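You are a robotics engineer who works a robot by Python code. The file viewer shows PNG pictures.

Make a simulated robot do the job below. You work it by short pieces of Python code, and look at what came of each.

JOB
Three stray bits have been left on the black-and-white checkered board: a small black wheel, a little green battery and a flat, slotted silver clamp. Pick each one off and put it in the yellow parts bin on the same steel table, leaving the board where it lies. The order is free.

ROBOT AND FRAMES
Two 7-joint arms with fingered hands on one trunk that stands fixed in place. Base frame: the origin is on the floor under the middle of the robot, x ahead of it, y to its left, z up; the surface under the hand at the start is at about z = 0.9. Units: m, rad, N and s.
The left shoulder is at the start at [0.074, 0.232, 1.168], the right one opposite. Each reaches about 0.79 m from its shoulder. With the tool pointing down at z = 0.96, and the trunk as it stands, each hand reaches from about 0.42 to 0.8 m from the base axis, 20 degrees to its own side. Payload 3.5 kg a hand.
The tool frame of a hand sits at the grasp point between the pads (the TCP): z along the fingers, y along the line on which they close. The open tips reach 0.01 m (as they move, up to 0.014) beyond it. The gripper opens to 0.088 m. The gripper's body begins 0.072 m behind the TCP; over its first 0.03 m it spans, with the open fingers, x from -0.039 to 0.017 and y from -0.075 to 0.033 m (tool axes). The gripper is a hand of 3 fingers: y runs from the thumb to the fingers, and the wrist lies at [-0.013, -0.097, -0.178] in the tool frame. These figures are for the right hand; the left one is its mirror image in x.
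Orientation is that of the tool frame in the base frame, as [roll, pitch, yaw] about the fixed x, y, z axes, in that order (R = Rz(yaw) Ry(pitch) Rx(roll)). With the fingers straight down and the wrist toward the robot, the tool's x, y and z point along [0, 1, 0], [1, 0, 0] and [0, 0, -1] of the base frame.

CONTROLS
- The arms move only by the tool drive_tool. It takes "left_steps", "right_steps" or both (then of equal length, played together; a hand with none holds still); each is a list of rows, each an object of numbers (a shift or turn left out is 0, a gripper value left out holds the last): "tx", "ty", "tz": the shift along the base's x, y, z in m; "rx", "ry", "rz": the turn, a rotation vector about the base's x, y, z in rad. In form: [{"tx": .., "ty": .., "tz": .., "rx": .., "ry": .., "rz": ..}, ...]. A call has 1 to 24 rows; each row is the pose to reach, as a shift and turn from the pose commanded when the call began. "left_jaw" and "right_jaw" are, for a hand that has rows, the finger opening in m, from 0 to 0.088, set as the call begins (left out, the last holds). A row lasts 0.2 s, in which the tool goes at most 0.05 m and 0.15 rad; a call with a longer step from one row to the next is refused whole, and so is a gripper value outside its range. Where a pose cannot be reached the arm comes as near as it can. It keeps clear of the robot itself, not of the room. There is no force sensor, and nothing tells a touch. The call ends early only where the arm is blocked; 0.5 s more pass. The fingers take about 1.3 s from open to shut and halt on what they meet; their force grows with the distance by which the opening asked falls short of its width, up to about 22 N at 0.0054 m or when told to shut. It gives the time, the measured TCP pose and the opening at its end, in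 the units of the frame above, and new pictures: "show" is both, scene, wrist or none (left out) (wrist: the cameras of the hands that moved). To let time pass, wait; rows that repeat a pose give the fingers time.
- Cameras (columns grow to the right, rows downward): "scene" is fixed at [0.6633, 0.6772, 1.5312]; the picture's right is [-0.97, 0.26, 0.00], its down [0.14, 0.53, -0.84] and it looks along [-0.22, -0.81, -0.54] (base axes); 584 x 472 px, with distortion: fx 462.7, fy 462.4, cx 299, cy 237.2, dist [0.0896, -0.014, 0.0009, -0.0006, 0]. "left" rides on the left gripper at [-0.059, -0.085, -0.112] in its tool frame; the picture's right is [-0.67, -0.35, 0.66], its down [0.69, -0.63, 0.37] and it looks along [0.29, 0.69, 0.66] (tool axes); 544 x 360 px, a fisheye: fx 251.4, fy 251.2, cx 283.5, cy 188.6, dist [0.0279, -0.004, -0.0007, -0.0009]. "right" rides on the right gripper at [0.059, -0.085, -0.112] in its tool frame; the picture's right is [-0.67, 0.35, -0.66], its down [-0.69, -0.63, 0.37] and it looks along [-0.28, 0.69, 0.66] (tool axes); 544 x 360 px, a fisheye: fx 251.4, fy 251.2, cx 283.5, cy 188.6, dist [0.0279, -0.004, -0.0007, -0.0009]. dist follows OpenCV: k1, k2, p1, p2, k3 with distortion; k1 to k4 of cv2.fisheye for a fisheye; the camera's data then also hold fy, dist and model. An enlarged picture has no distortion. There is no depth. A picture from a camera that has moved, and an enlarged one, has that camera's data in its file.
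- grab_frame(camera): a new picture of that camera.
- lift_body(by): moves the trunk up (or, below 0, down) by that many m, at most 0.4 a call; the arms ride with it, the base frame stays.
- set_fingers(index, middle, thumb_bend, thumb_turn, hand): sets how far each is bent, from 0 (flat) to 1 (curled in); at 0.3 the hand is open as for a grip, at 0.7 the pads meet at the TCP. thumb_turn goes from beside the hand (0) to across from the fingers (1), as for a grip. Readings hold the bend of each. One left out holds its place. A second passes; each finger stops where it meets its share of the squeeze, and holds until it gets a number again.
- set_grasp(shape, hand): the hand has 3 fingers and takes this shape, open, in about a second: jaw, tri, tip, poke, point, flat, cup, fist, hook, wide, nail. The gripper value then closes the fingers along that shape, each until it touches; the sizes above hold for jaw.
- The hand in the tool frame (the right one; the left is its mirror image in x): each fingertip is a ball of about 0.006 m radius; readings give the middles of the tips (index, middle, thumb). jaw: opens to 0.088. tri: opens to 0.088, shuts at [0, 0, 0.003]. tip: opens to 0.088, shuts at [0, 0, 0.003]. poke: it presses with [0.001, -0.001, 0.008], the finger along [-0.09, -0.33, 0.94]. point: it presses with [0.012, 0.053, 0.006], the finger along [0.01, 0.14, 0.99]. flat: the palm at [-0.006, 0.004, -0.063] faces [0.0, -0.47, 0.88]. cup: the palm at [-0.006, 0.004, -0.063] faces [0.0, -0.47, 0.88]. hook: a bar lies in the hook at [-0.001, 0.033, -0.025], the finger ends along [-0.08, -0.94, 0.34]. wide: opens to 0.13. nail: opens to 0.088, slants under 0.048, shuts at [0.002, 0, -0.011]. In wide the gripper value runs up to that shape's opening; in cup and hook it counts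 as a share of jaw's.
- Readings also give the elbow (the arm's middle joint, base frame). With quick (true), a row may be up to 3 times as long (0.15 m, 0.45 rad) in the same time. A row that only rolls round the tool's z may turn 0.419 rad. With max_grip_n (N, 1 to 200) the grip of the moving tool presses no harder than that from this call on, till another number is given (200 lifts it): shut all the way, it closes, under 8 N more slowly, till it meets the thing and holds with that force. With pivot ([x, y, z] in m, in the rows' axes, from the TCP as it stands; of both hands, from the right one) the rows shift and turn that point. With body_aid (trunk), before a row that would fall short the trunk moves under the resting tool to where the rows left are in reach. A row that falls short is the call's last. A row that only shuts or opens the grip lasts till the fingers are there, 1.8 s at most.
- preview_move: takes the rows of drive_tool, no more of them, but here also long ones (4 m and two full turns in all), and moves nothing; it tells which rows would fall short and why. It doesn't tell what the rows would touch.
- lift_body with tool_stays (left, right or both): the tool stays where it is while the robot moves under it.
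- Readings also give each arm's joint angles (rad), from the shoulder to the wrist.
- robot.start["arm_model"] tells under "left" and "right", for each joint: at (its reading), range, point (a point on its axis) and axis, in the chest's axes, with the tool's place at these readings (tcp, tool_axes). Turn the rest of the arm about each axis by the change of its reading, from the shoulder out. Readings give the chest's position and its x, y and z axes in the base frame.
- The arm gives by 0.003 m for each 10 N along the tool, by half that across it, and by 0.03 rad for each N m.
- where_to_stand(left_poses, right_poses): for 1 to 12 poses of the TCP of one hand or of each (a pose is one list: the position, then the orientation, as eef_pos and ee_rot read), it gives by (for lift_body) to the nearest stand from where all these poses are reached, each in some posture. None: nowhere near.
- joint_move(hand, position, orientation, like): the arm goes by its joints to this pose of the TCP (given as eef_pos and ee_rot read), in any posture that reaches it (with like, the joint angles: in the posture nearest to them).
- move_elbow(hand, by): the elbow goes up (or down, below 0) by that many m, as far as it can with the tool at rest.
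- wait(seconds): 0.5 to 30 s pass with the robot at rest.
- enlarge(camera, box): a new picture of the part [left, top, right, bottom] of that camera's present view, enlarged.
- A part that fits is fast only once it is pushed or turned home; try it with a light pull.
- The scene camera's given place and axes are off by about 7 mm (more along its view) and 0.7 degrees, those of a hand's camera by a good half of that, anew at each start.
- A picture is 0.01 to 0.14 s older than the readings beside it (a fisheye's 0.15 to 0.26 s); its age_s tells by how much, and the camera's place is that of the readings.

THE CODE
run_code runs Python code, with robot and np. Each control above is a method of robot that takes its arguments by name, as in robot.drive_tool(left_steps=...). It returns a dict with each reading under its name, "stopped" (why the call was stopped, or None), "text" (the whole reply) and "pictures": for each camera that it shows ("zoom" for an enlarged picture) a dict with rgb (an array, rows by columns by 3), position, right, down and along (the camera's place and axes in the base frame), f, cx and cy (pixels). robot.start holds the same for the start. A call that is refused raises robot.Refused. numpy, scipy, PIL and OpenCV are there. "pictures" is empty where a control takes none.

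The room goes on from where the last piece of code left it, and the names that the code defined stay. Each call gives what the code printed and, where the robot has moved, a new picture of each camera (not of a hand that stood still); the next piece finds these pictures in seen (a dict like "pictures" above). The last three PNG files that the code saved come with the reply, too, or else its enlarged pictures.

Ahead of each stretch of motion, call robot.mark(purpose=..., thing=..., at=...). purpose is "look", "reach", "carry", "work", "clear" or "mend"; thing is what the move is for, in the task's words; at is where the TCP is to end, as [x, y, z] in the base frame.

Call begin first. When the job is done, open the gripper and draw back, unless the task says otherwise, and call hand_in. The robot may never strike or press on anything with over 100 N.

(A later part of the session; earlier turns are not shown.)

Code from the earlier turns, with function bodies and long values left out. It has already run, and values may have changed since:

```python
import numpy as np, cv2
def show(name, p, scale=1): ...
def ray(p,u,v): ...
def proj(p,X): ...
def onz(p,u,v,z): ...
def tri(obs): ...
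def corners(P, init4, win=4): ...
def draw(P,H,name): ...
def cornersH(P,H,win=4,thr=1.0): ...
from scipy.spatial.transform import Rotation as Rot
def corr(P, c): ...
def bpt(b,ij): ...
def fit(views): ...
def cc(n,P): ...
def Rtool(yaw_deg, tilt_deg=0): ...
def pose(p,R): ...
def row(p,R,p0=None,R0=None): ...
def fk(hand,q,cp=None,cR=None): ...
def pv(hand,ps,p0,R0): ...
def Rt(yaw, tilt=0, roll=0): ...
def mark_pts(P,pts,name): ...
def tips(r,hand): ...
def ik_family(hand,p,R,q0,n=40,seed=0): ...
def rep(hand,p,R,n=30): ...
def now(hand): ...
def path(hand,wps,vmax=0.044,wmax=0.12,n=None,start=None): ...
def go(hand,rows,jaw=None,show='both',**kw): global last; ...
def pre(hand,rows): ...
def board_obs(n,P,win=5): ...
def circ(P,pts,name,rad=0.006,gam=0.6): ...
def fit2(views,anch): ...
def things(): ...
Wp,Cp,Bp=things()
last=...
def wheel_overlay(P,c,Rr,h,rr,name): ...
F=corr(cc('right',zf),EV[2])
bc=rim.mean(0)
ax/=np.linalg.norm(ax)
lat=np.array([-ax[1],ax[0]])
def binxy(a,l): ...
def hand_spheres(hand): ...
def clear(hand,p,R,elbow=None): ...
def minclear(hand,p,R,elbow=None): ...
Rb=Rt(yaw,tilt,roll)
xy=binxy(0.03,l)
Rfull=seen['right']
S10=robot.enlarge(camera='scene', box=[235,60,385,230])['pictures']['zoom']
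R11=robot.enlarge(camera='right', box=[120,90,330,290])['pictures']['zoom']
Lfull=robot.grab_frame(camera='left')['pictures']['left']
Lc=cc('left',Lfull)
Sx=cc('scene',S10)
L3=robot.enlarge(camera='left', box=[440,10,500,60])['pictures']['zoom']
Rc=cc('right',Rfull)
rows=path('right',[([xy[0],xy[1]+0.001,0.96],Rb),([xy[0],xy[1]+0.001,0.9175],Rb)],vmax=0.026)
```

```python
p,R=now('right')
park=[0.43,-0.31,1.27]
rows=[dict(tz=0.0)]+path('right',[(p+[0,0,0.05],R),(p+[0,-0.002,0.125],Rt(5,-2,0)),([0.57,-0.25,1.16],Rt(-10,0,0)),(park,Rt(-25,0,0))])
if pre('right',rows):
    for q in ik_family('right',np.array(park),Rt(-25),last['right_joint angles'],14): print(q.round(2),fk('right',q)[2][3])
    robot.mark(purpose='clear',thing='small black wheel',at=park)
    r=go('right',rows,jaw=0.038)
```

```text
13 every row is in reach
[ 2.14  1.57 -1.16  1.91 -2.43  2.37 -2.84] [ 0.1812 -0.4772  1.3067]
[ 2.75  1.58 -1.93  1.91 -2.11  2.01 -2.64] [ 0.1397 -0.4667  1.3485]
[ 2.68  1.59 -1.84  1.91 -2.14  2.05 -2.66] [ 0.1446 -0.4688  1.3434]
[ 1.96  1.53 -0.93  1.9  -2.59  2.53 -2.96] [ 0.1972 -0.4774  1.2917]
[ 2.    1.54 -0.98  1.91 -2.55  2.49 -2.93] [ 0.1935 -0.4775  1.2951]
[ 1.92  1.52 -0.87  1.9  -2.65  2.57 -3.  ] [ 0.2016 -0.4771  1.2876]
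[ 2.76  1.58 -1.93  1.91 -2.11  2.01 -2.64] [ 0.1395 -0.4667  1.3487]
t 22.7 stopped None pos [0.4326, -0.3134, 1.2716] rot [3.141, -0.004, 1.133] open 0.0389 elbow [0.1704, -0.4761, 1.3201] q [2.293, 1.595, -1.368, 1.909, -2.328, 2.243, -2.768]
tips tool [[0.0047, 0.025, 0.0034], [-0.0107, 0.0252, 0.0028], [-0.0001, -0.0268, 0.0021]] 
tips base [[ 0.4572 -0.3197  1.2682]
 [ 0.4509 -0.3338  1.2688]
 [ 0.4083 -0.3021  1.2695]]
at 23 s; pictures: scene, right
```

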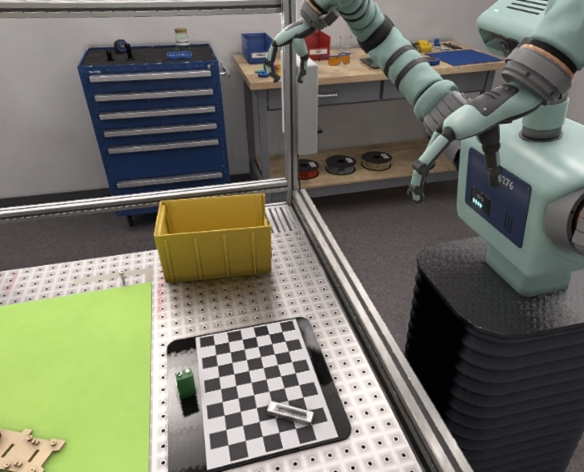

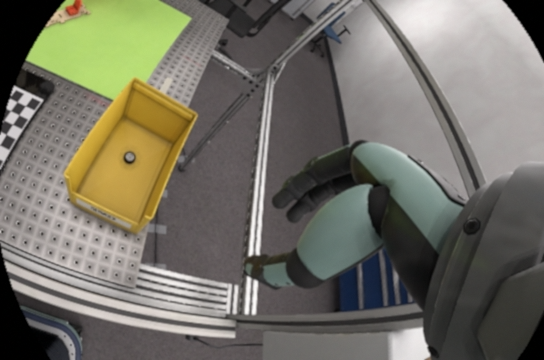

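```python
Rp=robot.enlarge(camera='right', box=[55,70,210,240])['pictures']['zoom']
print('wheel in bin',onz(cc('right',seen['right']),129.5,157,0.913))
lp,lR=now('left')
def elbow_for(p,R):
    w=np.array(p)+R.apply([0.013,-0.097,-0.178]); sh=np.array([0.073,0.233,1.168]); return (w+sh)/2+[0.0,0.0,-0.005], np.linalg.norm(w-sh)
res=[]
for a in (-0.035,-0.025,-0.015):
  for l in (-0.015,-0.01,-0.005,0,0.005):
    for yaw in (-15,-20,-25,-30):
      for tilt in (0,4):
        for roll in (-5,0,4):
            p=[*binxy(a,l),0.917];R=Rt(yaw,tilt,roll); e,d=elbow_for(p,R)
            if d<0.597: res.append((minclear('left',p,R,e),a,l,yaw,tilt,roll,round(d,3)))
res.sort(reverse=True)
for x in res[:12]: print(x)
for a,l in [(-0.065,-0.03),(-0.07,-0.035),(-0.07,-0.025)]:
    for yaw in (-10,-20,-30):
        p=[*binxy(a,l),0.936];R=Rt(yaw); e,d=elbow_for(p,R); print(a,l,yaw,np.round(p,3),round(d,3),clear('left',p,R,e),pv('left',[([0.6,0.1,1.08],Rt(0)),([p[0],p[1],1.08],R),(p,R)],lp,lR)[:130])
```

```text
wheel in bin [ 0.6463 -0.2131  0.913 ]
(0.019, -0.025, -0.01, -25, 4, 4, np.float64(0.597))
(0.016, -0.025, -0.015, -25, 4, 0, np.float64(0.596))
(0.016, -0.035, -0.005, -25, 0, 4, np.float64(0.596))
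(0.016, -0.035, -0.015, -15, 0, -5, np.float64(0.596))
(0.015, -0.025, -0.005, -20, 4, 4, np.float64(0.597))
(0.015, -0.025, -0.01, -20, 4, 0, np.float64(0.595))
(0.015, -0.025, -0.01, -30, 4, 4, np.float64(0.594))
(0.015, -0.035, 0, -20, 0, 4, np.float64(0.596))
(0.015, -0.035, -0.01, -30, 4, 4, np.float64(0.586))
(0.015, -0.035, -0.015, -25, 4, 0, np.float64(0.588))
(0.015, -0.035, -0.015, -30, 4, 4, np.float64(0.589))
(0.014, -0.025, -0.005, -25, 4, 4, np.float64(0.594))
-0.065 -0.03 -10 [ 0.557 -0.239  0.936] 0.592 {'wrist': 0.038, 'flange': 0.026, 'cam': 0.044, 'bracket': 0.038, 'palm': 0.017, 'finger': -0.013, 'forearm': 0.072} left hand would fall short: row 2, 3 (row 2: the arm would meet the robot's body; short by 0.037 m and 0.017 rad; no clear posture
-0.065 -0.03 -20 [ 0.557 -0.239  0.936] 0.585 {'wrist': 0.046, 'flange': 0.033, 'cam': 0.048, 'bracket': 0.045, 'palm': 0.017, 'finger': -0.011, 'forearm': 0.072} left hand would fall short: row 2, 3 (row 2: the arm would meet the robot's body; short by 0.024 m and 0.017 rad; the last pose is
-0.065 -0.03 -30 [ 0.557 -0.239  0.936] 0.581 {'wrist': 0.04, 'flange': 0.034, 'cam': 0.056, 'bracket': 0.055, 'palm': 0.013, 'finger': -0.008, 'forearm': 0.062} left hand would fall short: row 2, 3 (row 2: the arm would meet the robot's body; short by 0.013 m and 0.017 rad; another posture 
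-0.07 -0.035 -10 [ 0.552 -0.243  0.936] 0.592 {'wrist': 0.035, 'flange': 0.022, 'cam': 0.049, 'bracket': 0.038, 'palm': 0.015, 'finger': -0.018, 'forearm': 0.071} left hand would fall short: row 2, 3 (row 2: the arm would meet the robot's body; short by 0.039 m and 0.017 rad; no clear posture
-0.07 -0.035 -20 [ 0.552 -0.243  0.936] 0.585 {'wrist': 0.042, 'flange': 0.03, 'cam': 0.053, 'bracket': 0.046, 'palm': 0.012, 'finger': -0.016, 'forearm': 0.076} left hand would fall short: row 2, 3 (row 2: the arm would meet the robot's body; short by 0.026 m and 0.017 rad; the last pose is
-0.07 -0.035 -30 [ 0.552 -0.243  0.936] 0.581 {'wrist': 0.044, 'flange': 0.037, 'cam': 0.059, 'bracket': 0.054, 'palm': 0.008, 'finger': -0.013, 'forearm': 0.066} left hand would fall short: row 2, 3 (row 2: the arm would meet the robot's body; short by 0.015 m and 0.017 rad; another posture 
-0.07 -0.025 -10 [ 0.553 -0.233  0.936] 0.585 {'wrist': 0.042, 'flange': 0.03, 'cam': 0.047, 'bracket': 0.042, 'palm': 0.017, 'finger': -0.016, 'forearm': 0.076} left hand would fall short: row 2, 3 (row 2: the arm would meet the robot's body; short by 0.029 m and 0.017 rad; no clear posture
-0.07 -0.025 -20 [ 0.553 -0.233  0.936] 0.578 {'wrist': 0.045, 'flange': 0.036, 'cam': 0.053, 'bracket': 0.051, 'palm': 0.017, 'finger': -0.016, 'forearm': 0.071} left hand would fall short: row 2, 3 (row 2: the arm would meet the robot's body; short by 0.014 m and 0.017 rad; another posture 
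-0.07 -0.025 -30 [ 0.553 -0.233  0.936] 0.574 {'wrist': 0.036, 'flange': 0.029, 'cam': 0.061, 'bracket': 0.061, 'palm': 0.018, 'finger': -0.014, 'forearm': 0.061} left hand would fall short: row 2 (row 2: the arm would meet the robot's body; short by 0.003 m and 0.0 rad; another posture of th
at 23 s; pictures: scene, 142_zoom.png
```

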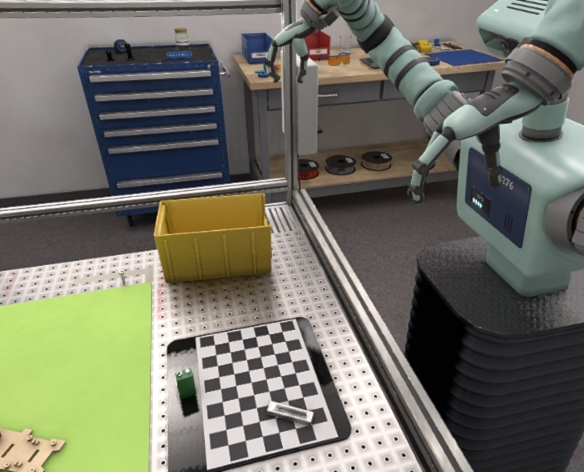

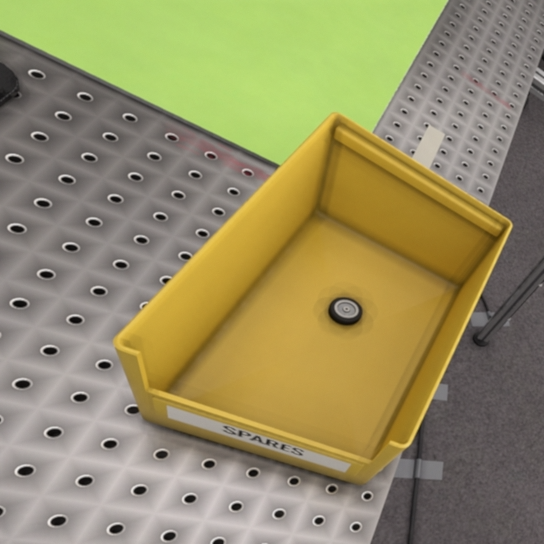

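```python
_hs=hand_spheres
def hand_spheres(hand):
    L=[x for x in _hs(hand) if x[0]!='finger']; s=1 if hand=='right' else -1
    for y,z,rad in ((-0.027,0,0.008),(-0.032,-0.022,0.009),(-0.03,-0.05,0.015)): L.append(('thumb',np.array([0,y,z]),rad))
    for x in (0.006,-0.012):
        for y,z in ((0.027,0),(0.04,-0.012),(0.045,-0.028),(0.035,-0.055)): L.append(('finger',np.array([x*s,y,z]),0.008))
    return L
import time
def scan(z,spots,top=3):
    for a,l in spots:
        res=[]
        for yaw in (-15,-25,-35):
            for tilt in (0,5,10):
                for roll in (-10,-5,0,5):
                    p=[*binxy(a,l),z];R=Rt(yaw,tilt,roll); e,d=elbow_for(p,R)
                    if d<0.597: res.append((minclear('left',p,R,e),yaw,tilt,roll,round(float(d),3)))
        res.sort(reverse=True)
        for x in res[:9]:
            p=[*binxy(a,l),z];R=Rt(*x[1:4])
            if pv('left',[([0.6,0.1,1.08],Rt(0)),([p[0],p[1],z+0.13],R),(p,R)],lp,lR).startswith('every'):
                print(z,a,l,'OK',x); break
        else: print(z,a,l,'none',res[:1])
t0=time.time()
scan(0.918,[(-0.02,-0.01),(-0.025,0),(-0.04,0),(-0.04,-0.01)])
scan(0.94,[(-0.055,0.0),(-0.055,0.015),(-0.055,-0.015),(-0.005,0.02),(-0.005,-0.025),(-0.02,-0.025)])
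print(time.time()-t0)
```

```text
0.918 -0.02 -0.01 OK (0.006, -15, 10, -5, 0.582)
0.918 -0.025 0 OK (0.008, -15, 10, 0, 0.579)
0.918 -0.04 0 OK (0.008, -25, 5, 5, 0.577)
0.918 -0.04 -0.01 OK (0.011, -35, 5, 5, 0.578)
0.94 -0.055 0.0 OK (0.015, -35, 0, 5, 0.572)
0.94 -0.055 0.015 OK (0.014, -15, 0, 5, 0.574)
0.94 -0.055 -0.015 OK (0.018, -35, 0, 0, 0.579)
0.94 -0.005 0.02 OK (-0.003, -25, 5, 0, 0.587)
0.94 -0.005 -0.025 none [(0.016, -15, 10, -10, 0.594)]
0.94 -0.02 -0.025 OK (0.016, -15, 10, -10, 0.582)
34.32595634460449
at 23 s; pictures: scene
```

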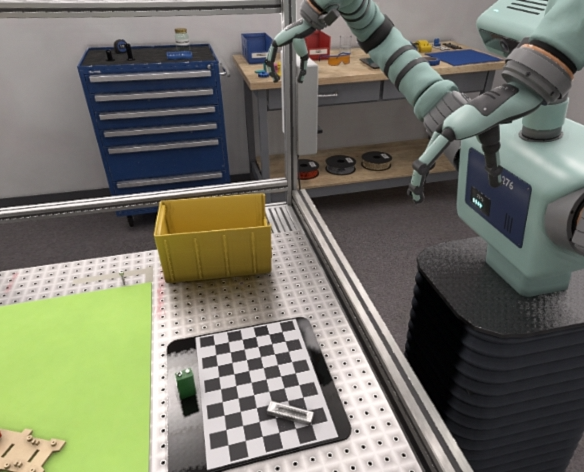

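```python
Rc_=Rt(58.9,0.7,0)
rows=path('left',[([0.50,0.24,1.10],Rt(40)),([Cp[0],Cp[1],0.985],Rc_),([Cp[0],Cp[1],0.942],Rc_)],vmax=0.042)
lp,lR=now('left')
if pre('left',rows+[row([Cp[0],Cp[1],0.915],Rc_,lp,lR)]):
    robot.mark(purpose='reach',thing='flat, slotted silver clamp',at=[float(Cp[0]),float(Cp[1]),0.916])
    r=go('left',rows,jaw=0.04)
    S12=robot.enlarge(camera='scene', box=[250,365,330,435])['pictures']['zoom']
    L4=robot.enlarge(camera='left', box=[225,160,385,320])['pictures']['zoom']
    circ(cc('scene',S12),tips(last,'left'),'a.png',gam=0.8); circ(cc('left',L4),tips(last,'left'),'b.png',gam=0.8)
```

```text
13 every row is in reach
t 26.2 stopped None pos [0.5619, 0.2302, 0.9429] rot [3.126, -0.002, 2.597] open 0.0391 elbow [0.3355, 0.3844, 1.1706] q [1.557, 0.942, -1.41, 1.695, 1.789, -2.162, 2.855]
tips tool [[-0.0051, 0.0245, 0.0029], [0.0086, 0.0262, 0.003], [-0.0004, -0.0262, 0.0025]] 
tips base [[0.579  0.2486 0.9404]
 [0.5681 0.2571 0.9403]
 [0.5487 0.2076 0.94  ]]
at 26 s; pictures: scene, left, a.png, b.png
```

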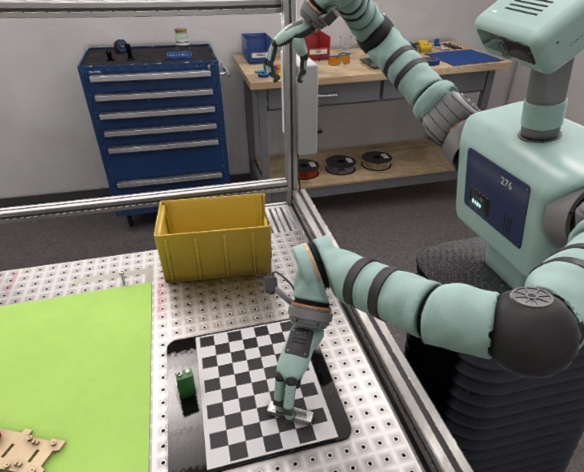

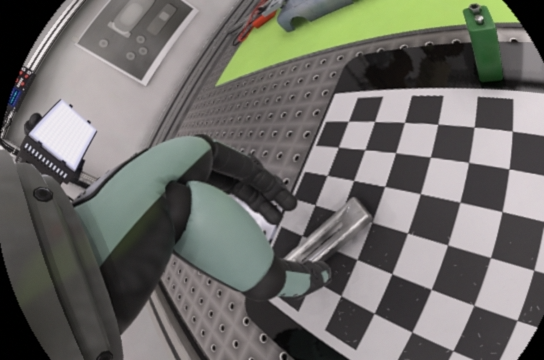

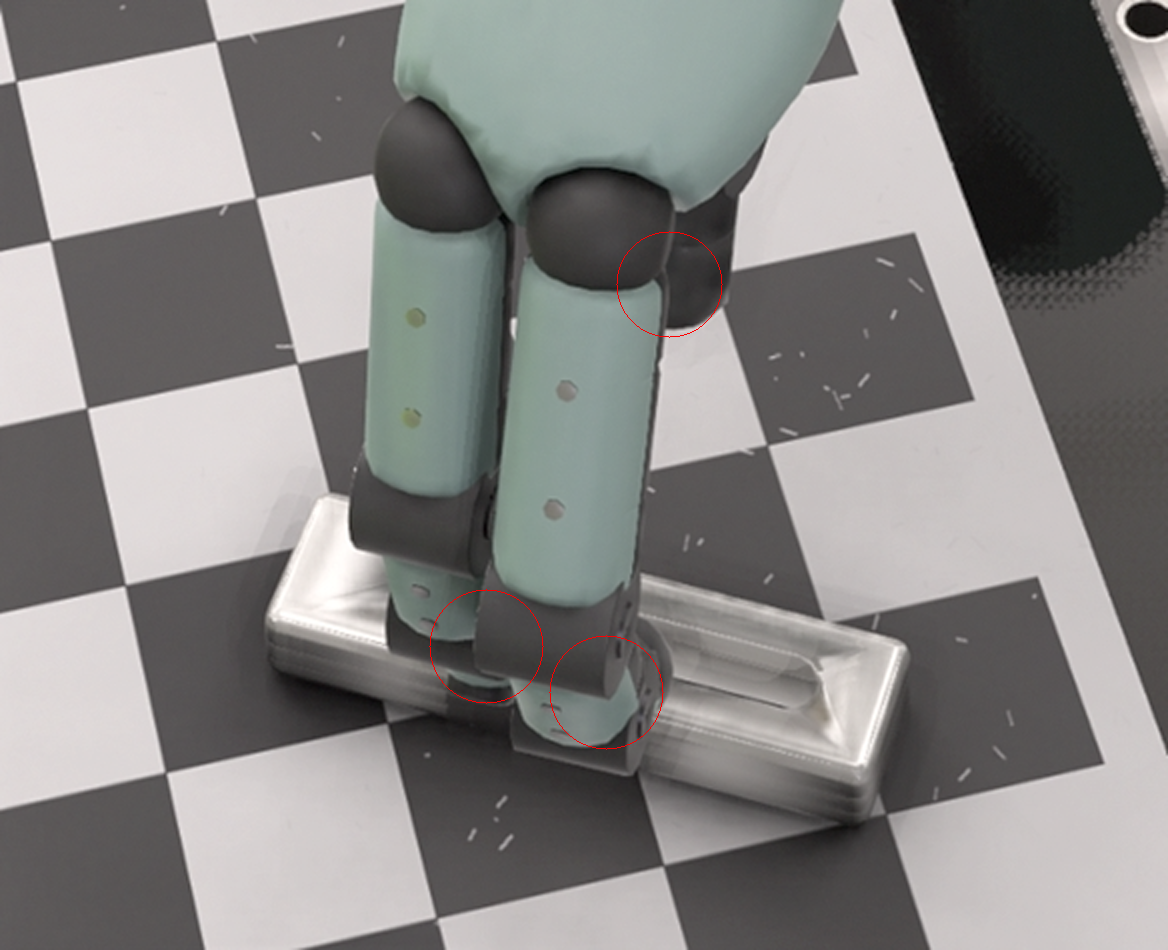

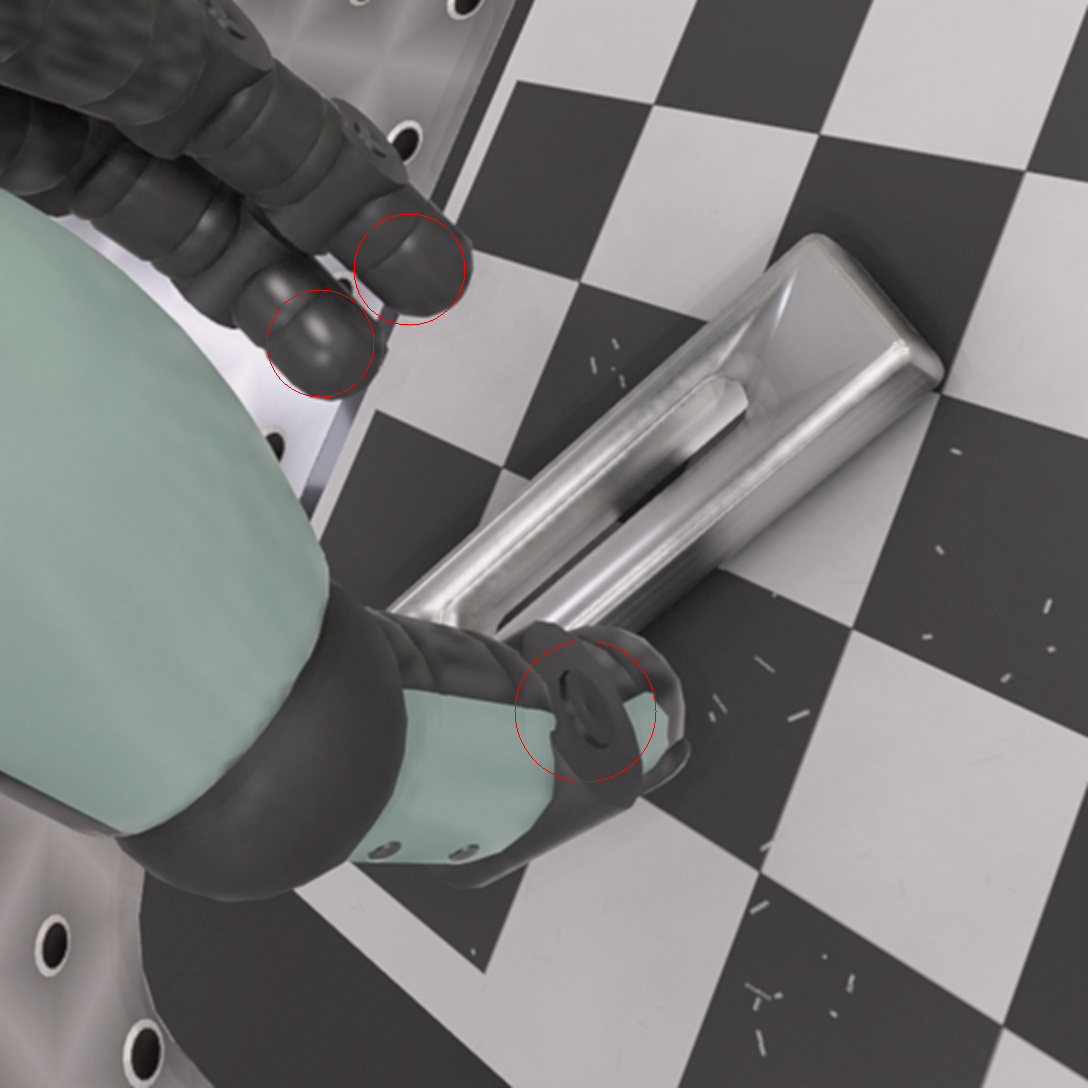

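```python
rows=[dict(tx=0.0018*f,ty=-0.0004*f,tz=-0.0274+dz) for f,dz in ((0.6,0.018),(1,0.009),(1,0.004),(1,0.001),(1,0))]
r=go('left',rows,show=None)
zt=tips(last,'left')[:,2].mean()
if zt>0.9132:
    r=go('left',[dict(tz=float(0.9122-zt))],show=None)
if tips(last,'left')[:,2].mean()<0.9135:
    r=go('left',[dict(tz=0.0)],jaw=0.0,max_grip_n=7)
S13=robot.enlarge(camera='scene', box=[250,365,330,435])['pictures']['zoom']
L5=robot.enlarge(camera='left', box=[205,150,365,310])['pictures']['zoom']
```

```text
t 27.5 stopped None pos [0.5649, 0.2275, 0.917] rot [3.126, -0.004, 2.597] open 0.0391 elbow [0.3398, 0.3804, 1.1567] q [1.51, 0.909, -1.417, 1.662, 1.716, -2.117, 2.84]
tips tool [[-0.0051, 0.0245, 0.0029], [0.0086, 0.0262, 0.003], [-0.0004, -0.0262, 0.0025]] 
tips base [[0.582  0.2459 0.9145]
 [0.5711 0.2544 0.9144]
 [0.5517 0.2049 0.9141]]
t 28.0 stopped None pos [0.564, 0.2287, 0.9161] rot [3.126, -0.002, 2.597] open 0.0391 elbow [0.3377, 0.382, 1.1539] q [1.504, 0.909, -1.417, 1.66, 1.71, -2.114, 2.836]
tips tool [[-0.0051, 0.0245, 0.0029], [0.0086, 0.0262, 0.003], [-0.0004, -0.0262, 0.0025]] 
tips base [[0.5811 0.2471 0.9136]
 [0.5702 0.2556 0.9135]
 [0.5508 0.2061 0.9132]]
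t 29.7 stopped None pos [0.5638, 0.2284, 0.9162] rot [3.126, -0.002, 2.597] open 0.0156 elbow [0.3377, 0.382, 1.1539] q [1.504, 0.909, -1.417, 1.66, 1.71, -2.114, 2.836]
tips tool [[-0.0059, 0.0126, 0.0032], [0.0095, 0.0119, 0.0025], [0.0003, -0.0149, 0.002]] 
tips base [[0.5754 0.2362 0.9132]
 [0.5619 0.2435 0.9139]
 [0.5558 0.2158 0.914 ]]
at 30 s; pictures: scene, left, 203_zoom.png, 204_zoom.png
```

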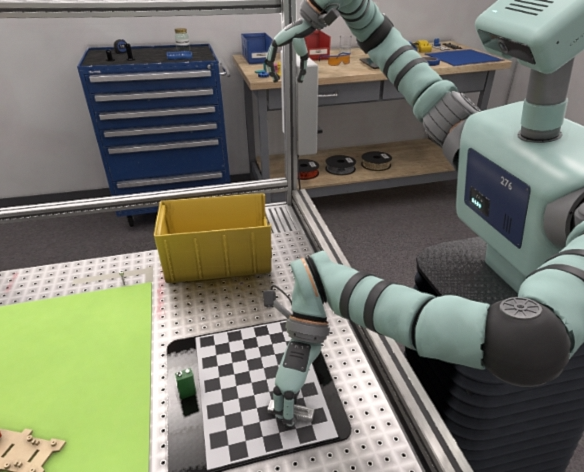

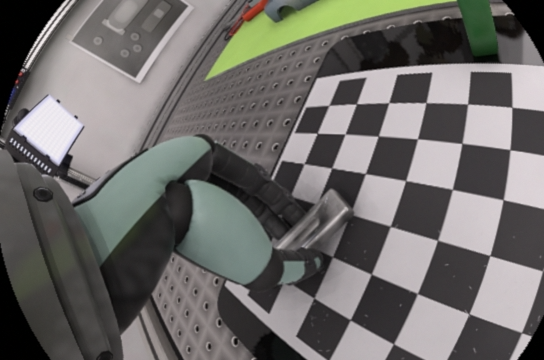

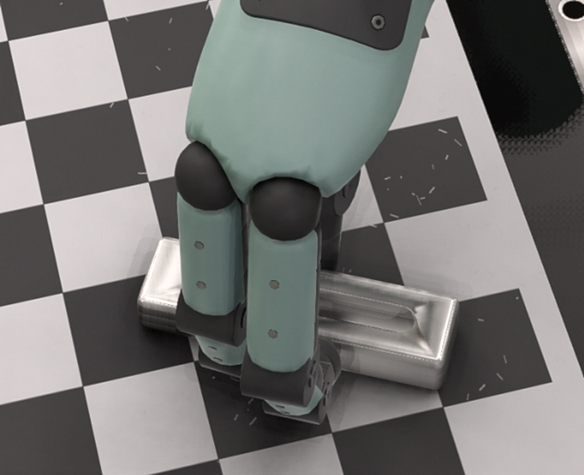

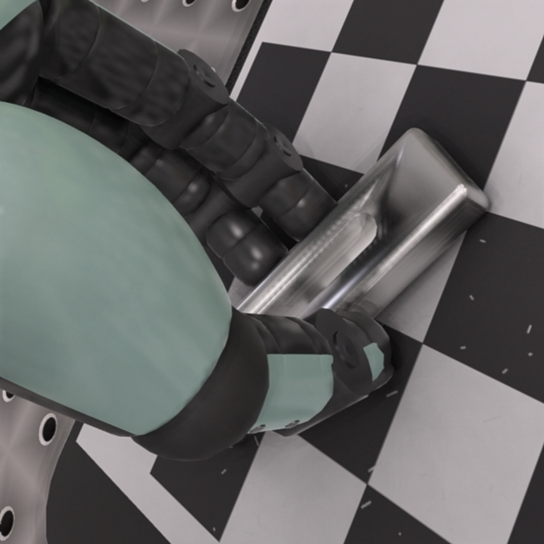

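```python
robot.mark(purpose='carry',thing='flat, slotted silver clamp',at=[0.596,-0.22,0.92])
r=go('left',[dict(tz=z) for z in (0.004,0.011,0.019,0.027)])
S14=robot.enlarge(camera='scene', box=[250,360,330,430])['pictures']['zoom']
L6=robot.enlarge(camera='left', box=[205,150,365,310])['pictures']['zoom']
```

```text
t 30.8 stopped None pos [0.5638, 0.2273, 0.9416] rot [3.126, -0.002, 2.597] open 0.0156 elbow [0.3372, 0.381, 1.172] q [1.559, 0.932, -1.415, 1.681, 1.782, -2.152, 2.848]
tips tool [[-0.0059, 0.0126, 0.0032], [0.009, 0.0123, 0.0037], [0.0003, -0.0149, 0.002]] 
tips base [[0.5754 0.2351 0.9386]
 [0.5625 0.2425 0.9381]
 [0.5558 0.2147 0.9394]]
at 31 s; pictures: scene, left, 207_zoom.png, 208_zoom.png
```

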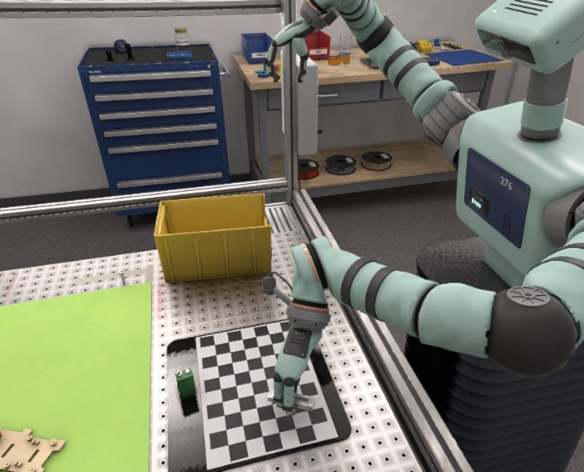

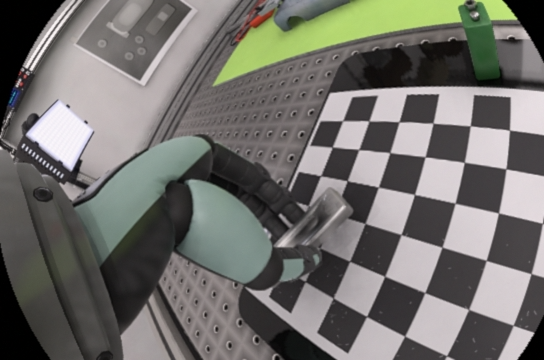

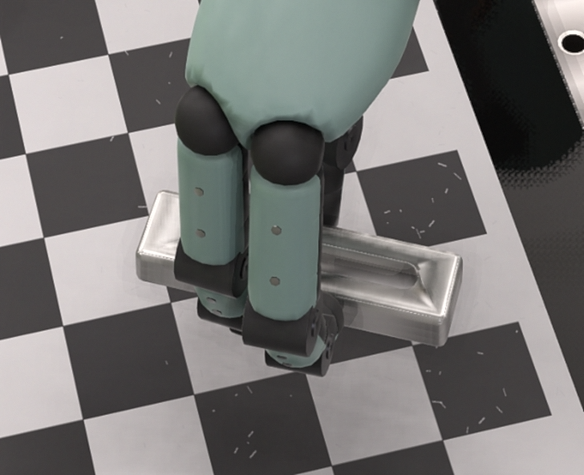

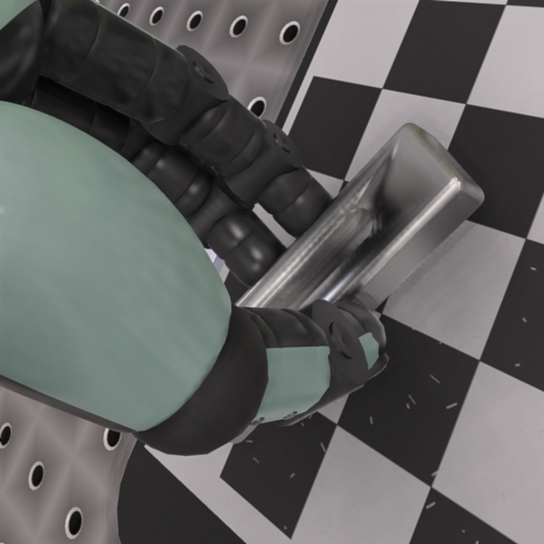

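```python
lp,lR=now('left')
res=[]
for a in (-0.028,-0.032):
  for l in (-0.015,-0.01,-0.005,0):
    for yaw in (-20,-25,-30):
      for tilt in (2,5,8):
        for roll in (-3,0,3):
            p=[*binxy(a,l),0.921];R=Rt(yaw,tilt,roll); e,d=elbow_for(p,R)
            if d<0.592: res.append((minclear('left',p,R,e),a,l,yaw,tilt,roll,round(float(d),3)))
res.sort(reverse=True)
def carry_rows(xy,R,ztop):
    return path('left',[([0.564,0.19,1.0],Rt(44)),([0.57,0.03,1.055],Rt(8,2,0)),([0.578,-0.10,1.06],Rt(-14,4,0)),([xy[0]-0.008,xy[1]+0.018,1.052],R),([xy[0]-0.003,xy[1]+0.005,ztop],R)],vmax=0.038,wmax=0.12)
ok=[]
for x in res[:25]:
    xy=binxy(x[1],x[2]);R=Rt(*x[3:6]); rows=carry_rows(xy,R,1.0)
    t=robot.preview_move(left_steps=rows+[row([*xy,z],R,lp,lR) for z in (0.96,0.921)])['text'].split('\n')[0]
    print(x,len(rows),t[:140])
    if t.startswith('every'): ok.append(x)
    if len(ok)>=3: break
```

```text
(0.017, -0.028, -0.015, -30, 5, 3, 0.591) 17 left hand would fall short: row 19 (row 19: the arm would meet the robot's body; short by 0.039 m and 0.0 rad; the last pose is in reach wit
(0.017, -0.032, -0.015, -20, 5, 0, 0.59) 17 left hand would fall short: row 18, 19 (row 18: the arm would meet the robot's body; short by 0.01 m and 0.0 rad; the last pose is in reach 
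(0.017, -0.032, -0.015, -25, 5, 3, 0.59) 17 left hand would fall short: row 18, 19 (row 18: the arm would meet the robot's body; short by 0.01 m and 0.0 rad; the last pose is in reach 
(0.017, -0.032, -0.015, -30, 5, 3, 0.588) 17 every row is in reach
(0.016, -0.028, -0.01, -25, 5, 3, 0.59) 17 left hand would fall short: row 18, 19 (row 18: the arm would meet the robot's body; short by 0.01 m and 0.0 rad; the last pose is in reach 
(0.016, -0.028, -0.015, -20, 8, 0, 0.586) 17 every row is in reach
(0.016, -0.028, -0.015, -25, 8, 3, 0.586) 17 every row is in reach
at 31 s; pictures: scene
```

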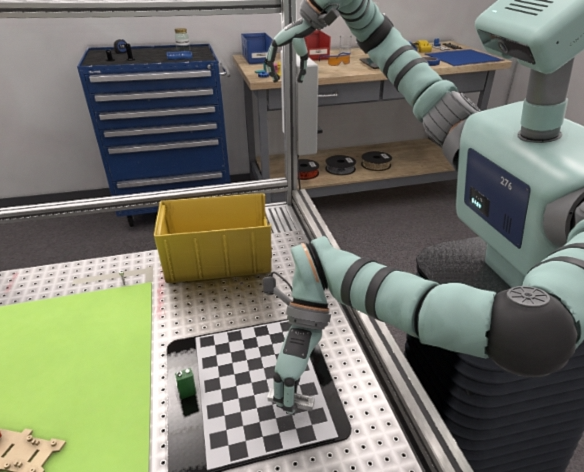

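```python
xyc=binxy(-0.029,-0.013); Rcb=Rt(-24,8,2)
rows=carry_rows(xyc,Rcb,0.985)
cl=[min(clear('left',lp+np.array([q['tx'],q['ty'],q['tz']]),Rot.from_rotvec([q['rx'],q['ry'],q['rz']])*lR).values()) for q in rows]; print(cl)
if pre('left',rows+[row([*xyc,z],Rcb,lp,lR) for z in (0.95,0.92)]) and min(cl)>0.012:
    robot.mark(purpose='carry',thing='flat, slotted silver clamp',at=[float(xyc[0]),float(xyc[1]),0.92])
    r=go('left',rows)
    print(clear('left',[*xyc,0.92],Rcb,np.array(last['left_elbow'])-[0,0,0.035]))
    S15=robot.enlarge(camera='scene', box=[140,130,340,300])['pictures']['zoom']
    R15=robot.enlarge(camera='right', box=[20,70,210,260])['pictures']['zoom']
```

```text
[0.223, 0.217, 0.208, 0.197, 0.186, 0.175, 0.166, 0.158, 0.128, 0.093, 0.059, 0.033, 0.024, 0.039, 0.048, 0.036, 0.034]
19 every row is in reach
t 35.4 stopped None pos [0.592, -0.2181, 0.9848] rot [3.003, -0.032, 1.16] open 0.0149 elbow [0.3402, 0.0891, 1.1611] q [1.827, -0.042, -1.33, 0.752, 1.316, -1.173, 1.258]
tips tool [[-0.0059, 0.0126, 0.0032], [0.0097, 0.0114, 0.0029], [0.0001, -0.0153, 0.0031]] 
tips base [[ 0.6015 -0.2286  0.9832]
 [ 0.6066 -0.2138  0.9838]
 [ 0.5786 -0.212   0.9796]]
{'wrist': 0.016, 'flange': 0.016, 'cam': 0.029, 'bracket': 0.044, 'palm': 0.015, 'thumb': 0.031, 'finger': 0.03, 'forearm': 0.029}
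at 35 s; pictures: scene, left, 220_zoom.png, 221_zoom.png
```

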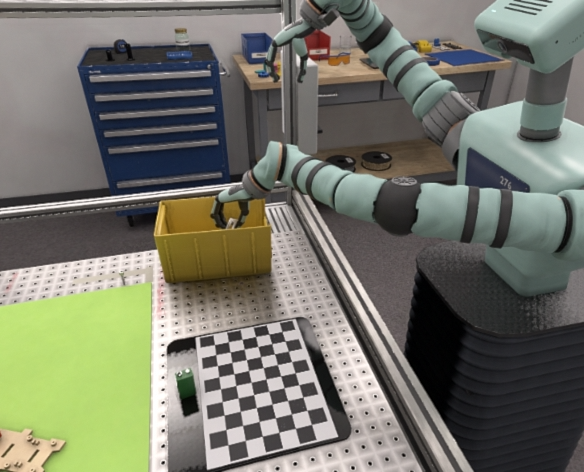

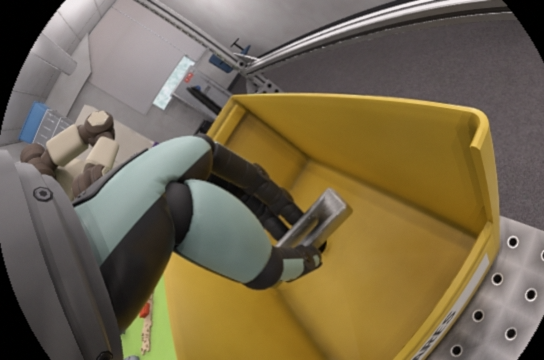

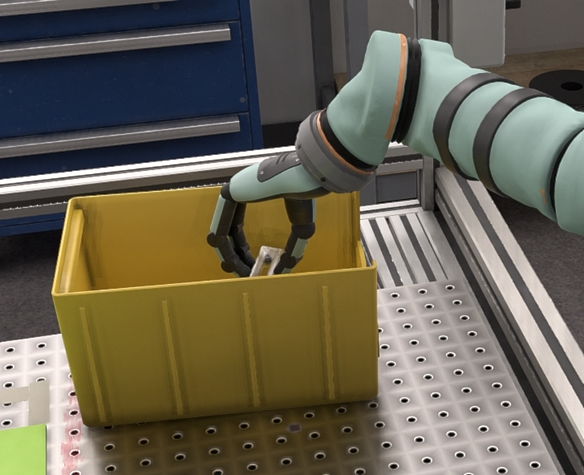

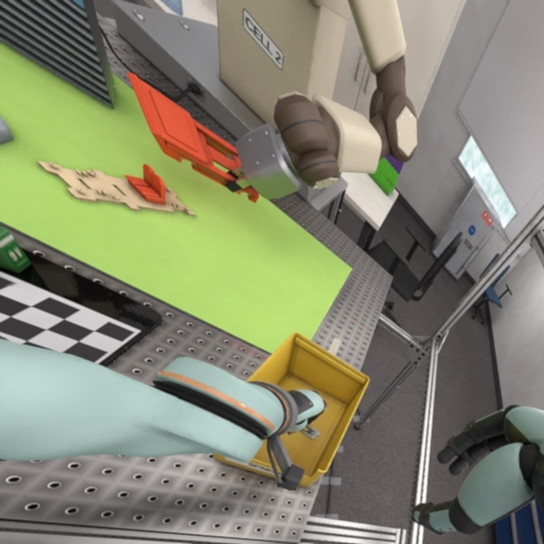

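```python
rows=path('left',[([xyc[0],xyc[1],0.945],Rcb),([xyc[0],xyc[1],0.919],Rcb)],vmax=0.017)
if pre('left',rows):
    r=go('left',rows)
    print(clear('left',*now('left'),last['left_elbow']))
    S16=robot.enlarge(camera='scene', box=[140,130,340,300])['pictures']['zoom']
    L7=robot.enlarge(camera='left', box=[205,150,365,310])['pictures']['zoom']
```

```text
5 every row is in reach
t 36.8 stopped None pos [0.5967, -0.2254, 0.9171] rot [3.003, -0.041, 1.157] open 0.0124 elbow [0.3235, 0.0653, 1.1284] q [1.751, -0.164, -1.431, 0.572, 1.26, -1.007, 1.201]
tips tool [[-0.0059, 0.0126, 0.0032], [0.0097, 0.0114, 0.0029], [0.0006, -0.0153, 0.0036]] 
tips base [[ 0.6062 -0.2359  0.9154]
 [ 0.6113 -0.2212  0.9162]
 [ 0.5836 -0.2187  0.9115]]
{'wrist': 0.015, 'flange': 0.017, 'cam': 0.027, 'bracket': 0.042, 'palm': 0.015, 'thumb': 0.033, 'finger': 0.029, 'forearm': 0.027}
at 37 s; pictures: scene, left, 225_zoom.png, 226_zoom.png
```

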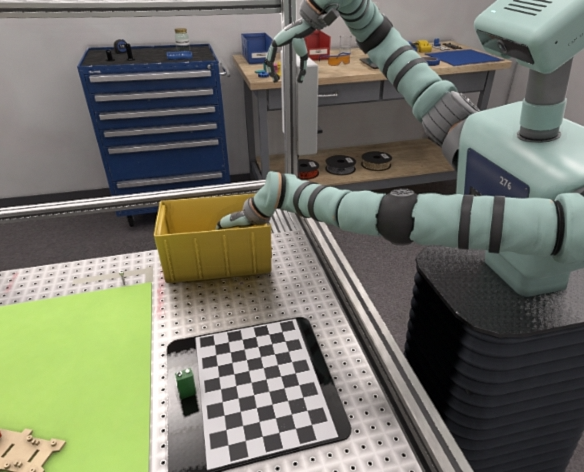

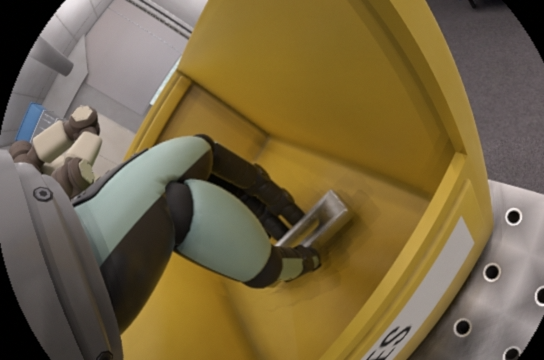

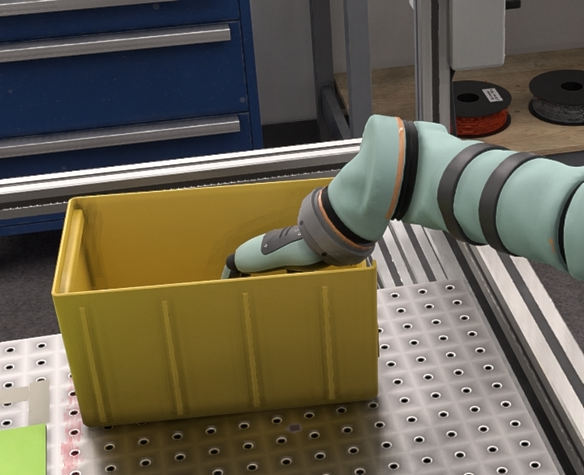

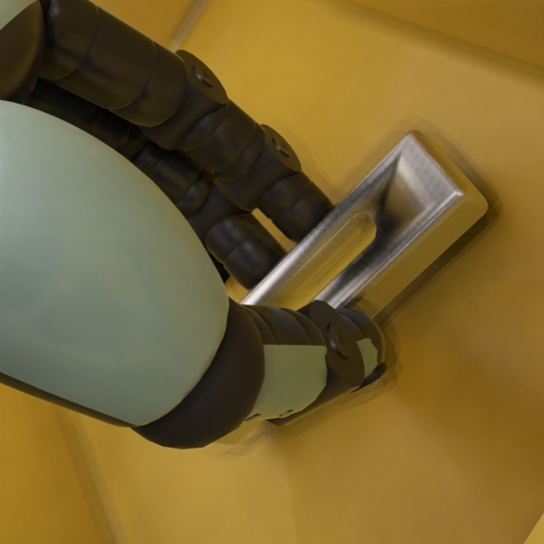

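```python
p,R=now('left')
rows=[dict(tz=0.0)]+path('left',[(p+[-0.001,0.001,0.04],R),(p+[-0.006,0.01,0.10],R),([0.585,-0.185,1.062],Rt(-20,6,1))],vmax=0.04)
if pre('left',rows):
    robot.mark(purpose='clear',thing='flat, slotted silver clamp',at=[0.585,-0.185,1.062])
    r=go('left',rows,jaw=0.029,show='wrist'); Lb=r['pictures']['left']
    Rbt=Rt(8.4,0,0)
    # thumb at tool x 0, the two fingers' middle at +0.002
    BT=Bp[:2]-0.0012*np.array([-np.sin(np.radians(8.4)),np.cos(np.radians(8.4))])
    rows=path('left',[([0.61,-0.07,1.068],Rt(-10,3,0)),([0.69,0.10,1.035],Rt(5)),([BT[0],BT[1],0.978],Rbt)])
    if pre('left',rows+[row([*BT,0.935],Rbt,*now('left'))]):
        robot.mark(purpose='reach',thing='little green battery',at=[float(BT[0]),float(BT[1]),0.94])
        r=go('left',rows,jaw=0.05)
        S17=robot.enlarge(camera='scene', box=[145,330,235,410])['pictures']['zoom']
        L8=robot.enlarge(camera='left', box=[225,160,385,320])['pictures']['zoom']
        show('a.png',Lb); circ(cc('scene',S17),tips(last,'left'),'b.png',gam=0.8); circ(cc('left',L8),tips(last,'left'),'c.png',gam=0.8)
```

```text
6 every row is in reach
t 39.5 stopped None pos [0.5835, -0.1849, 1.0624] rot [3.034, -0.012, 1.226] open 0.0291 elbow [0.3477, 0.1257, 1.2296] q [1.988, 0.147, -1.393, 0.958, 1.573, -1.309, 1.388]
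tips tool [[-0.0056, 0.0205, 0.0039], [0.0098, 0.0209, 0.0042], [0.0008, -0.0213, 0.0013]] 
tips base [[ 0.6012 -0.1972  1.0607]
 [ 0.6068 -0.1828  1.0606]
 [ 0.564  -0.177   1.0588]]
11 every row is in reach
t 42.0 stopped None pos [0.7124, 0.148, 0.9787] rot [-3.14, -0.001, 1.719] open 0.0484 elbow [0.3669, 0.2994, 1.1831] q [1.716, 0.674, -1.48, 0.998, 1.576, -1.239, 1.319]
tips tool [[-0.0044, 0.0298, 0.0043], [0.0101, 0.0302, 0.004], [-0.0001, -0.0321, 0.0013]] 
tips base [[0.7425 0.1481 0.9743]
 [0.7408 0.1625 0.9747]
 [0.6807 0.1432 0.9775]]
at 42 s; pictures: scene, left, a.png, b.png, c.png
```

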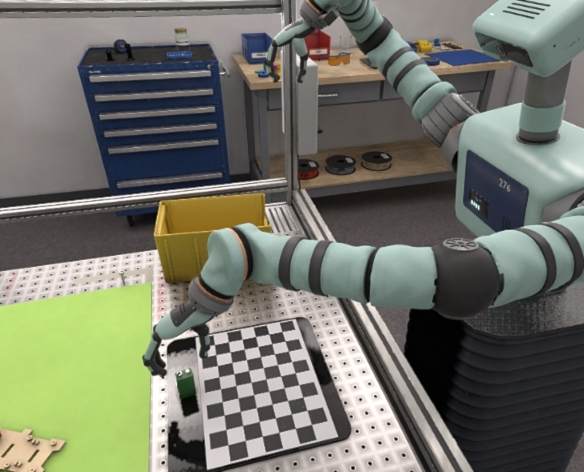

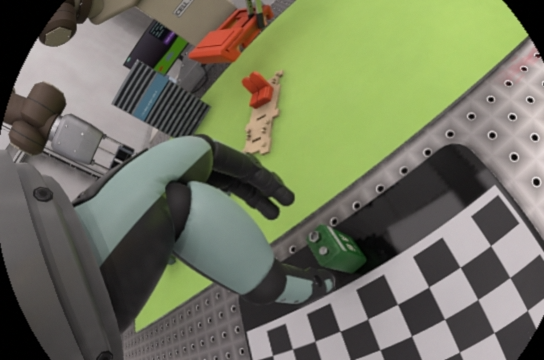

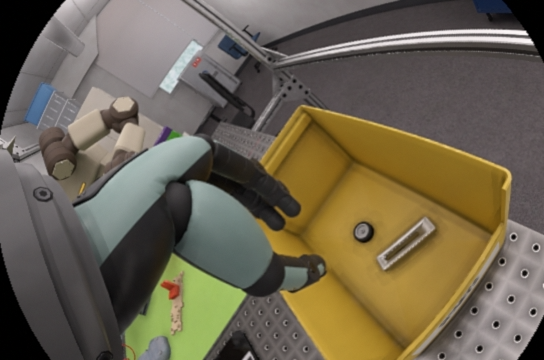

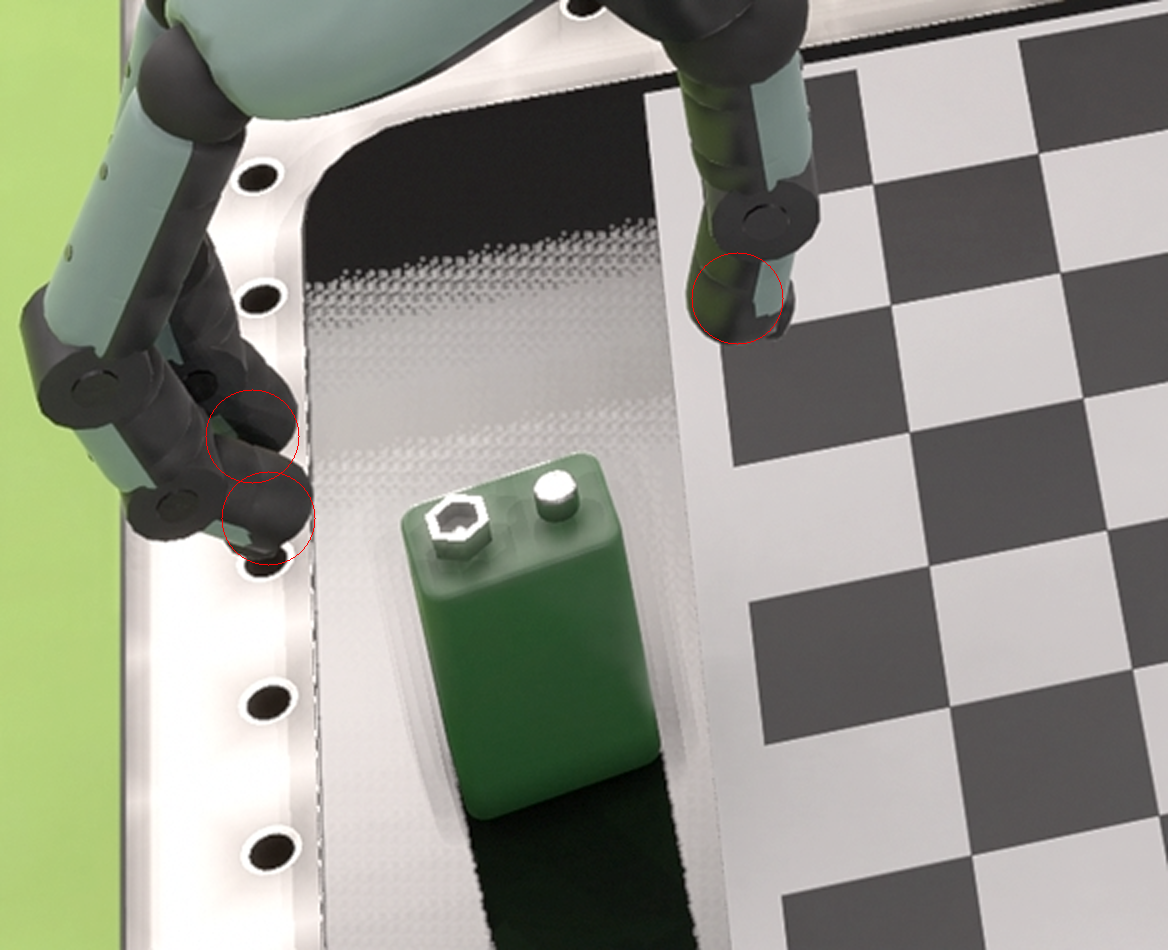

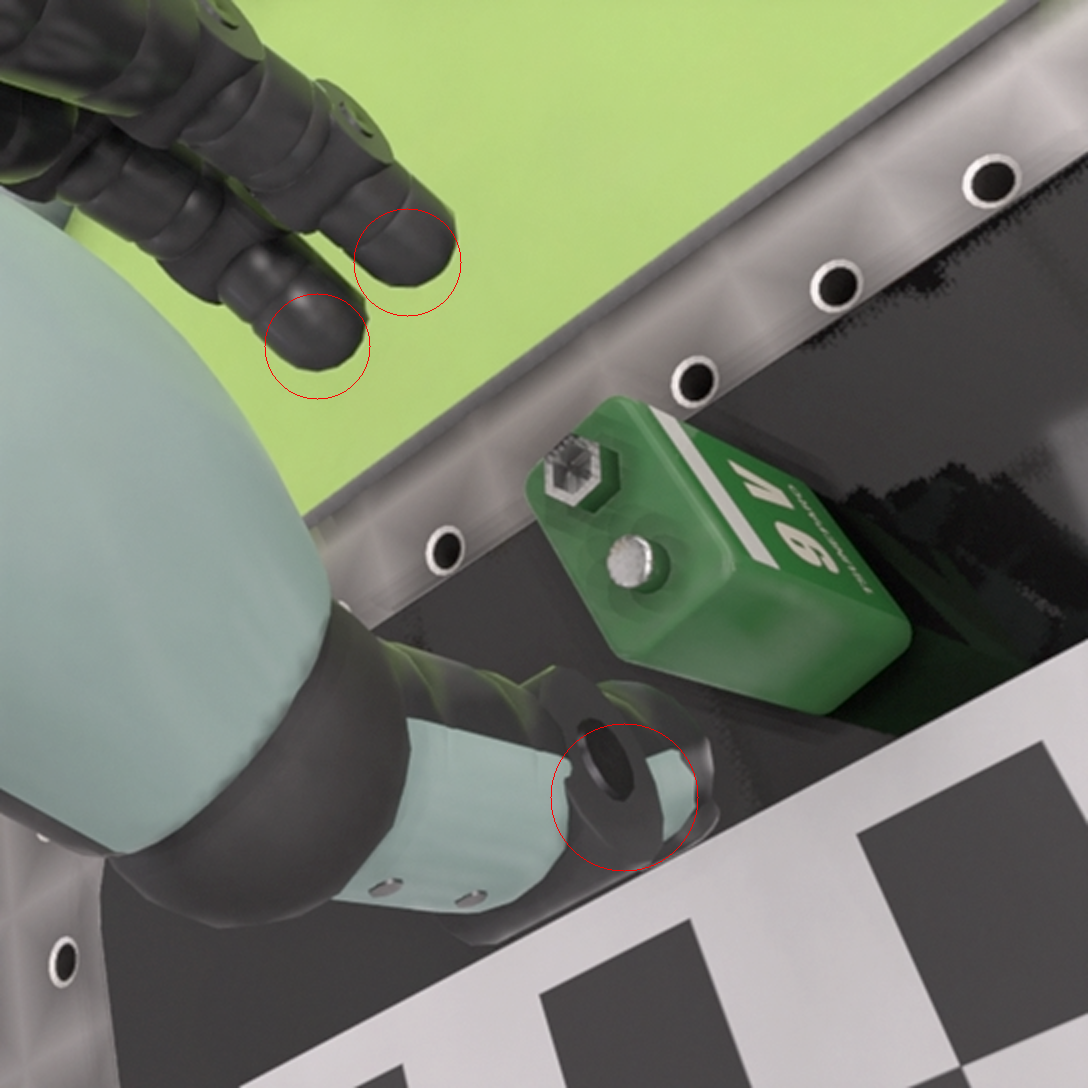

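```python
t1=tri([(cc('scene',S17),229,258.5),(cc('left',L8),286,234)]);t2=tri([(cc('scene',S17),278,245),(cc('left',L8),315,280.5)]);print(t1,t2)
Lbc=cc('left',Lb)
def binal(q): return (round(float((q[:2]-bc[:2])@ax),3),round(float((q[:2]-bc[:2])@lat),3))
print('clamp ends',binal(onz(Lbc,381,263,0.912)),binal(onz(Lbc,431,222,0.912)),'wheel',binal(onz(Lbc,362,231,0.913)))
p,R=now('left')
sh=np.array([BT[0],BT[1]-0.0003,0.94])-p; sh[:2]*=0.8
rows=[dict(tx=float(sh[0]),ty=float(sh[1]),tz=float(sh[2]*f)) for f in (0.25,0.6,0.88,1)]
r=go('left',rows,show=None)
r=go('left',[dict(tz=0.0)],jaw=0.0,max_grip_n=7)
S18=robot.enlarge(camera='scene', box=[145,340,235,420])['pictures']['zoom']
L9=robot.enlarge(camera='left', box=[205,150,365,310])['pictures']['zoom']
```

```text
(array([0.7206, 0.1486, 0.9539]), [0.0010568008158786002, 0.0010568008158785634]) (array([0.7082, 0.1467, 0.9531]), [0.0010977086547395464, 0.0010977086547395809])
clamp ends (-0.019, 0.021) (-0.038, -0.044) wheel (0.026, 0.007)
t 43.8 stopped None pos [0.7151, 0.1471, 0.94] rot [-3.14, -0.001, 1.719] open 0.0484 elbow [0.3726, 0.2959, 1.1604] q [1.655, 0.642, -1.491, 0.976, 1.506, -1.173, 1.326]
tips tool [[-0.0044, 0.0298, 0.0043], [0.0101, 0.0302, 0.004], [-0.0001, -0.0321, 0.0013]] 
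tips base [[0.7452 0.1472 0.9356]
 [0.7435 0.1616 0.936 ]
 [0.6834 0.1423 0.9388]]
t 45.7 stopped None pos [0.7147, 0.1467, 0.9397] rot [-3.14, -0.001, 1.719] open 0.0206 elbow [0.3726, 0.2959, 1.1604] q [1.655, 0.642, -1.491, 0.977, 1.506, -1.173, 1.328]
tips tool [[-0.0047, 0.0151, 0.0034], [0.0091, 0.0152, 0.003], [0.0004, -0.0206, 0.0031]] 
tips base [[0.7303 0.1443 0.9363]
 [0.7284 0.1579 0.9367]
 [0.6943 0.1441 0.9366]]
at 46 s; pictures: scene, left, 237_zoom.png, 238_zoom.png
```

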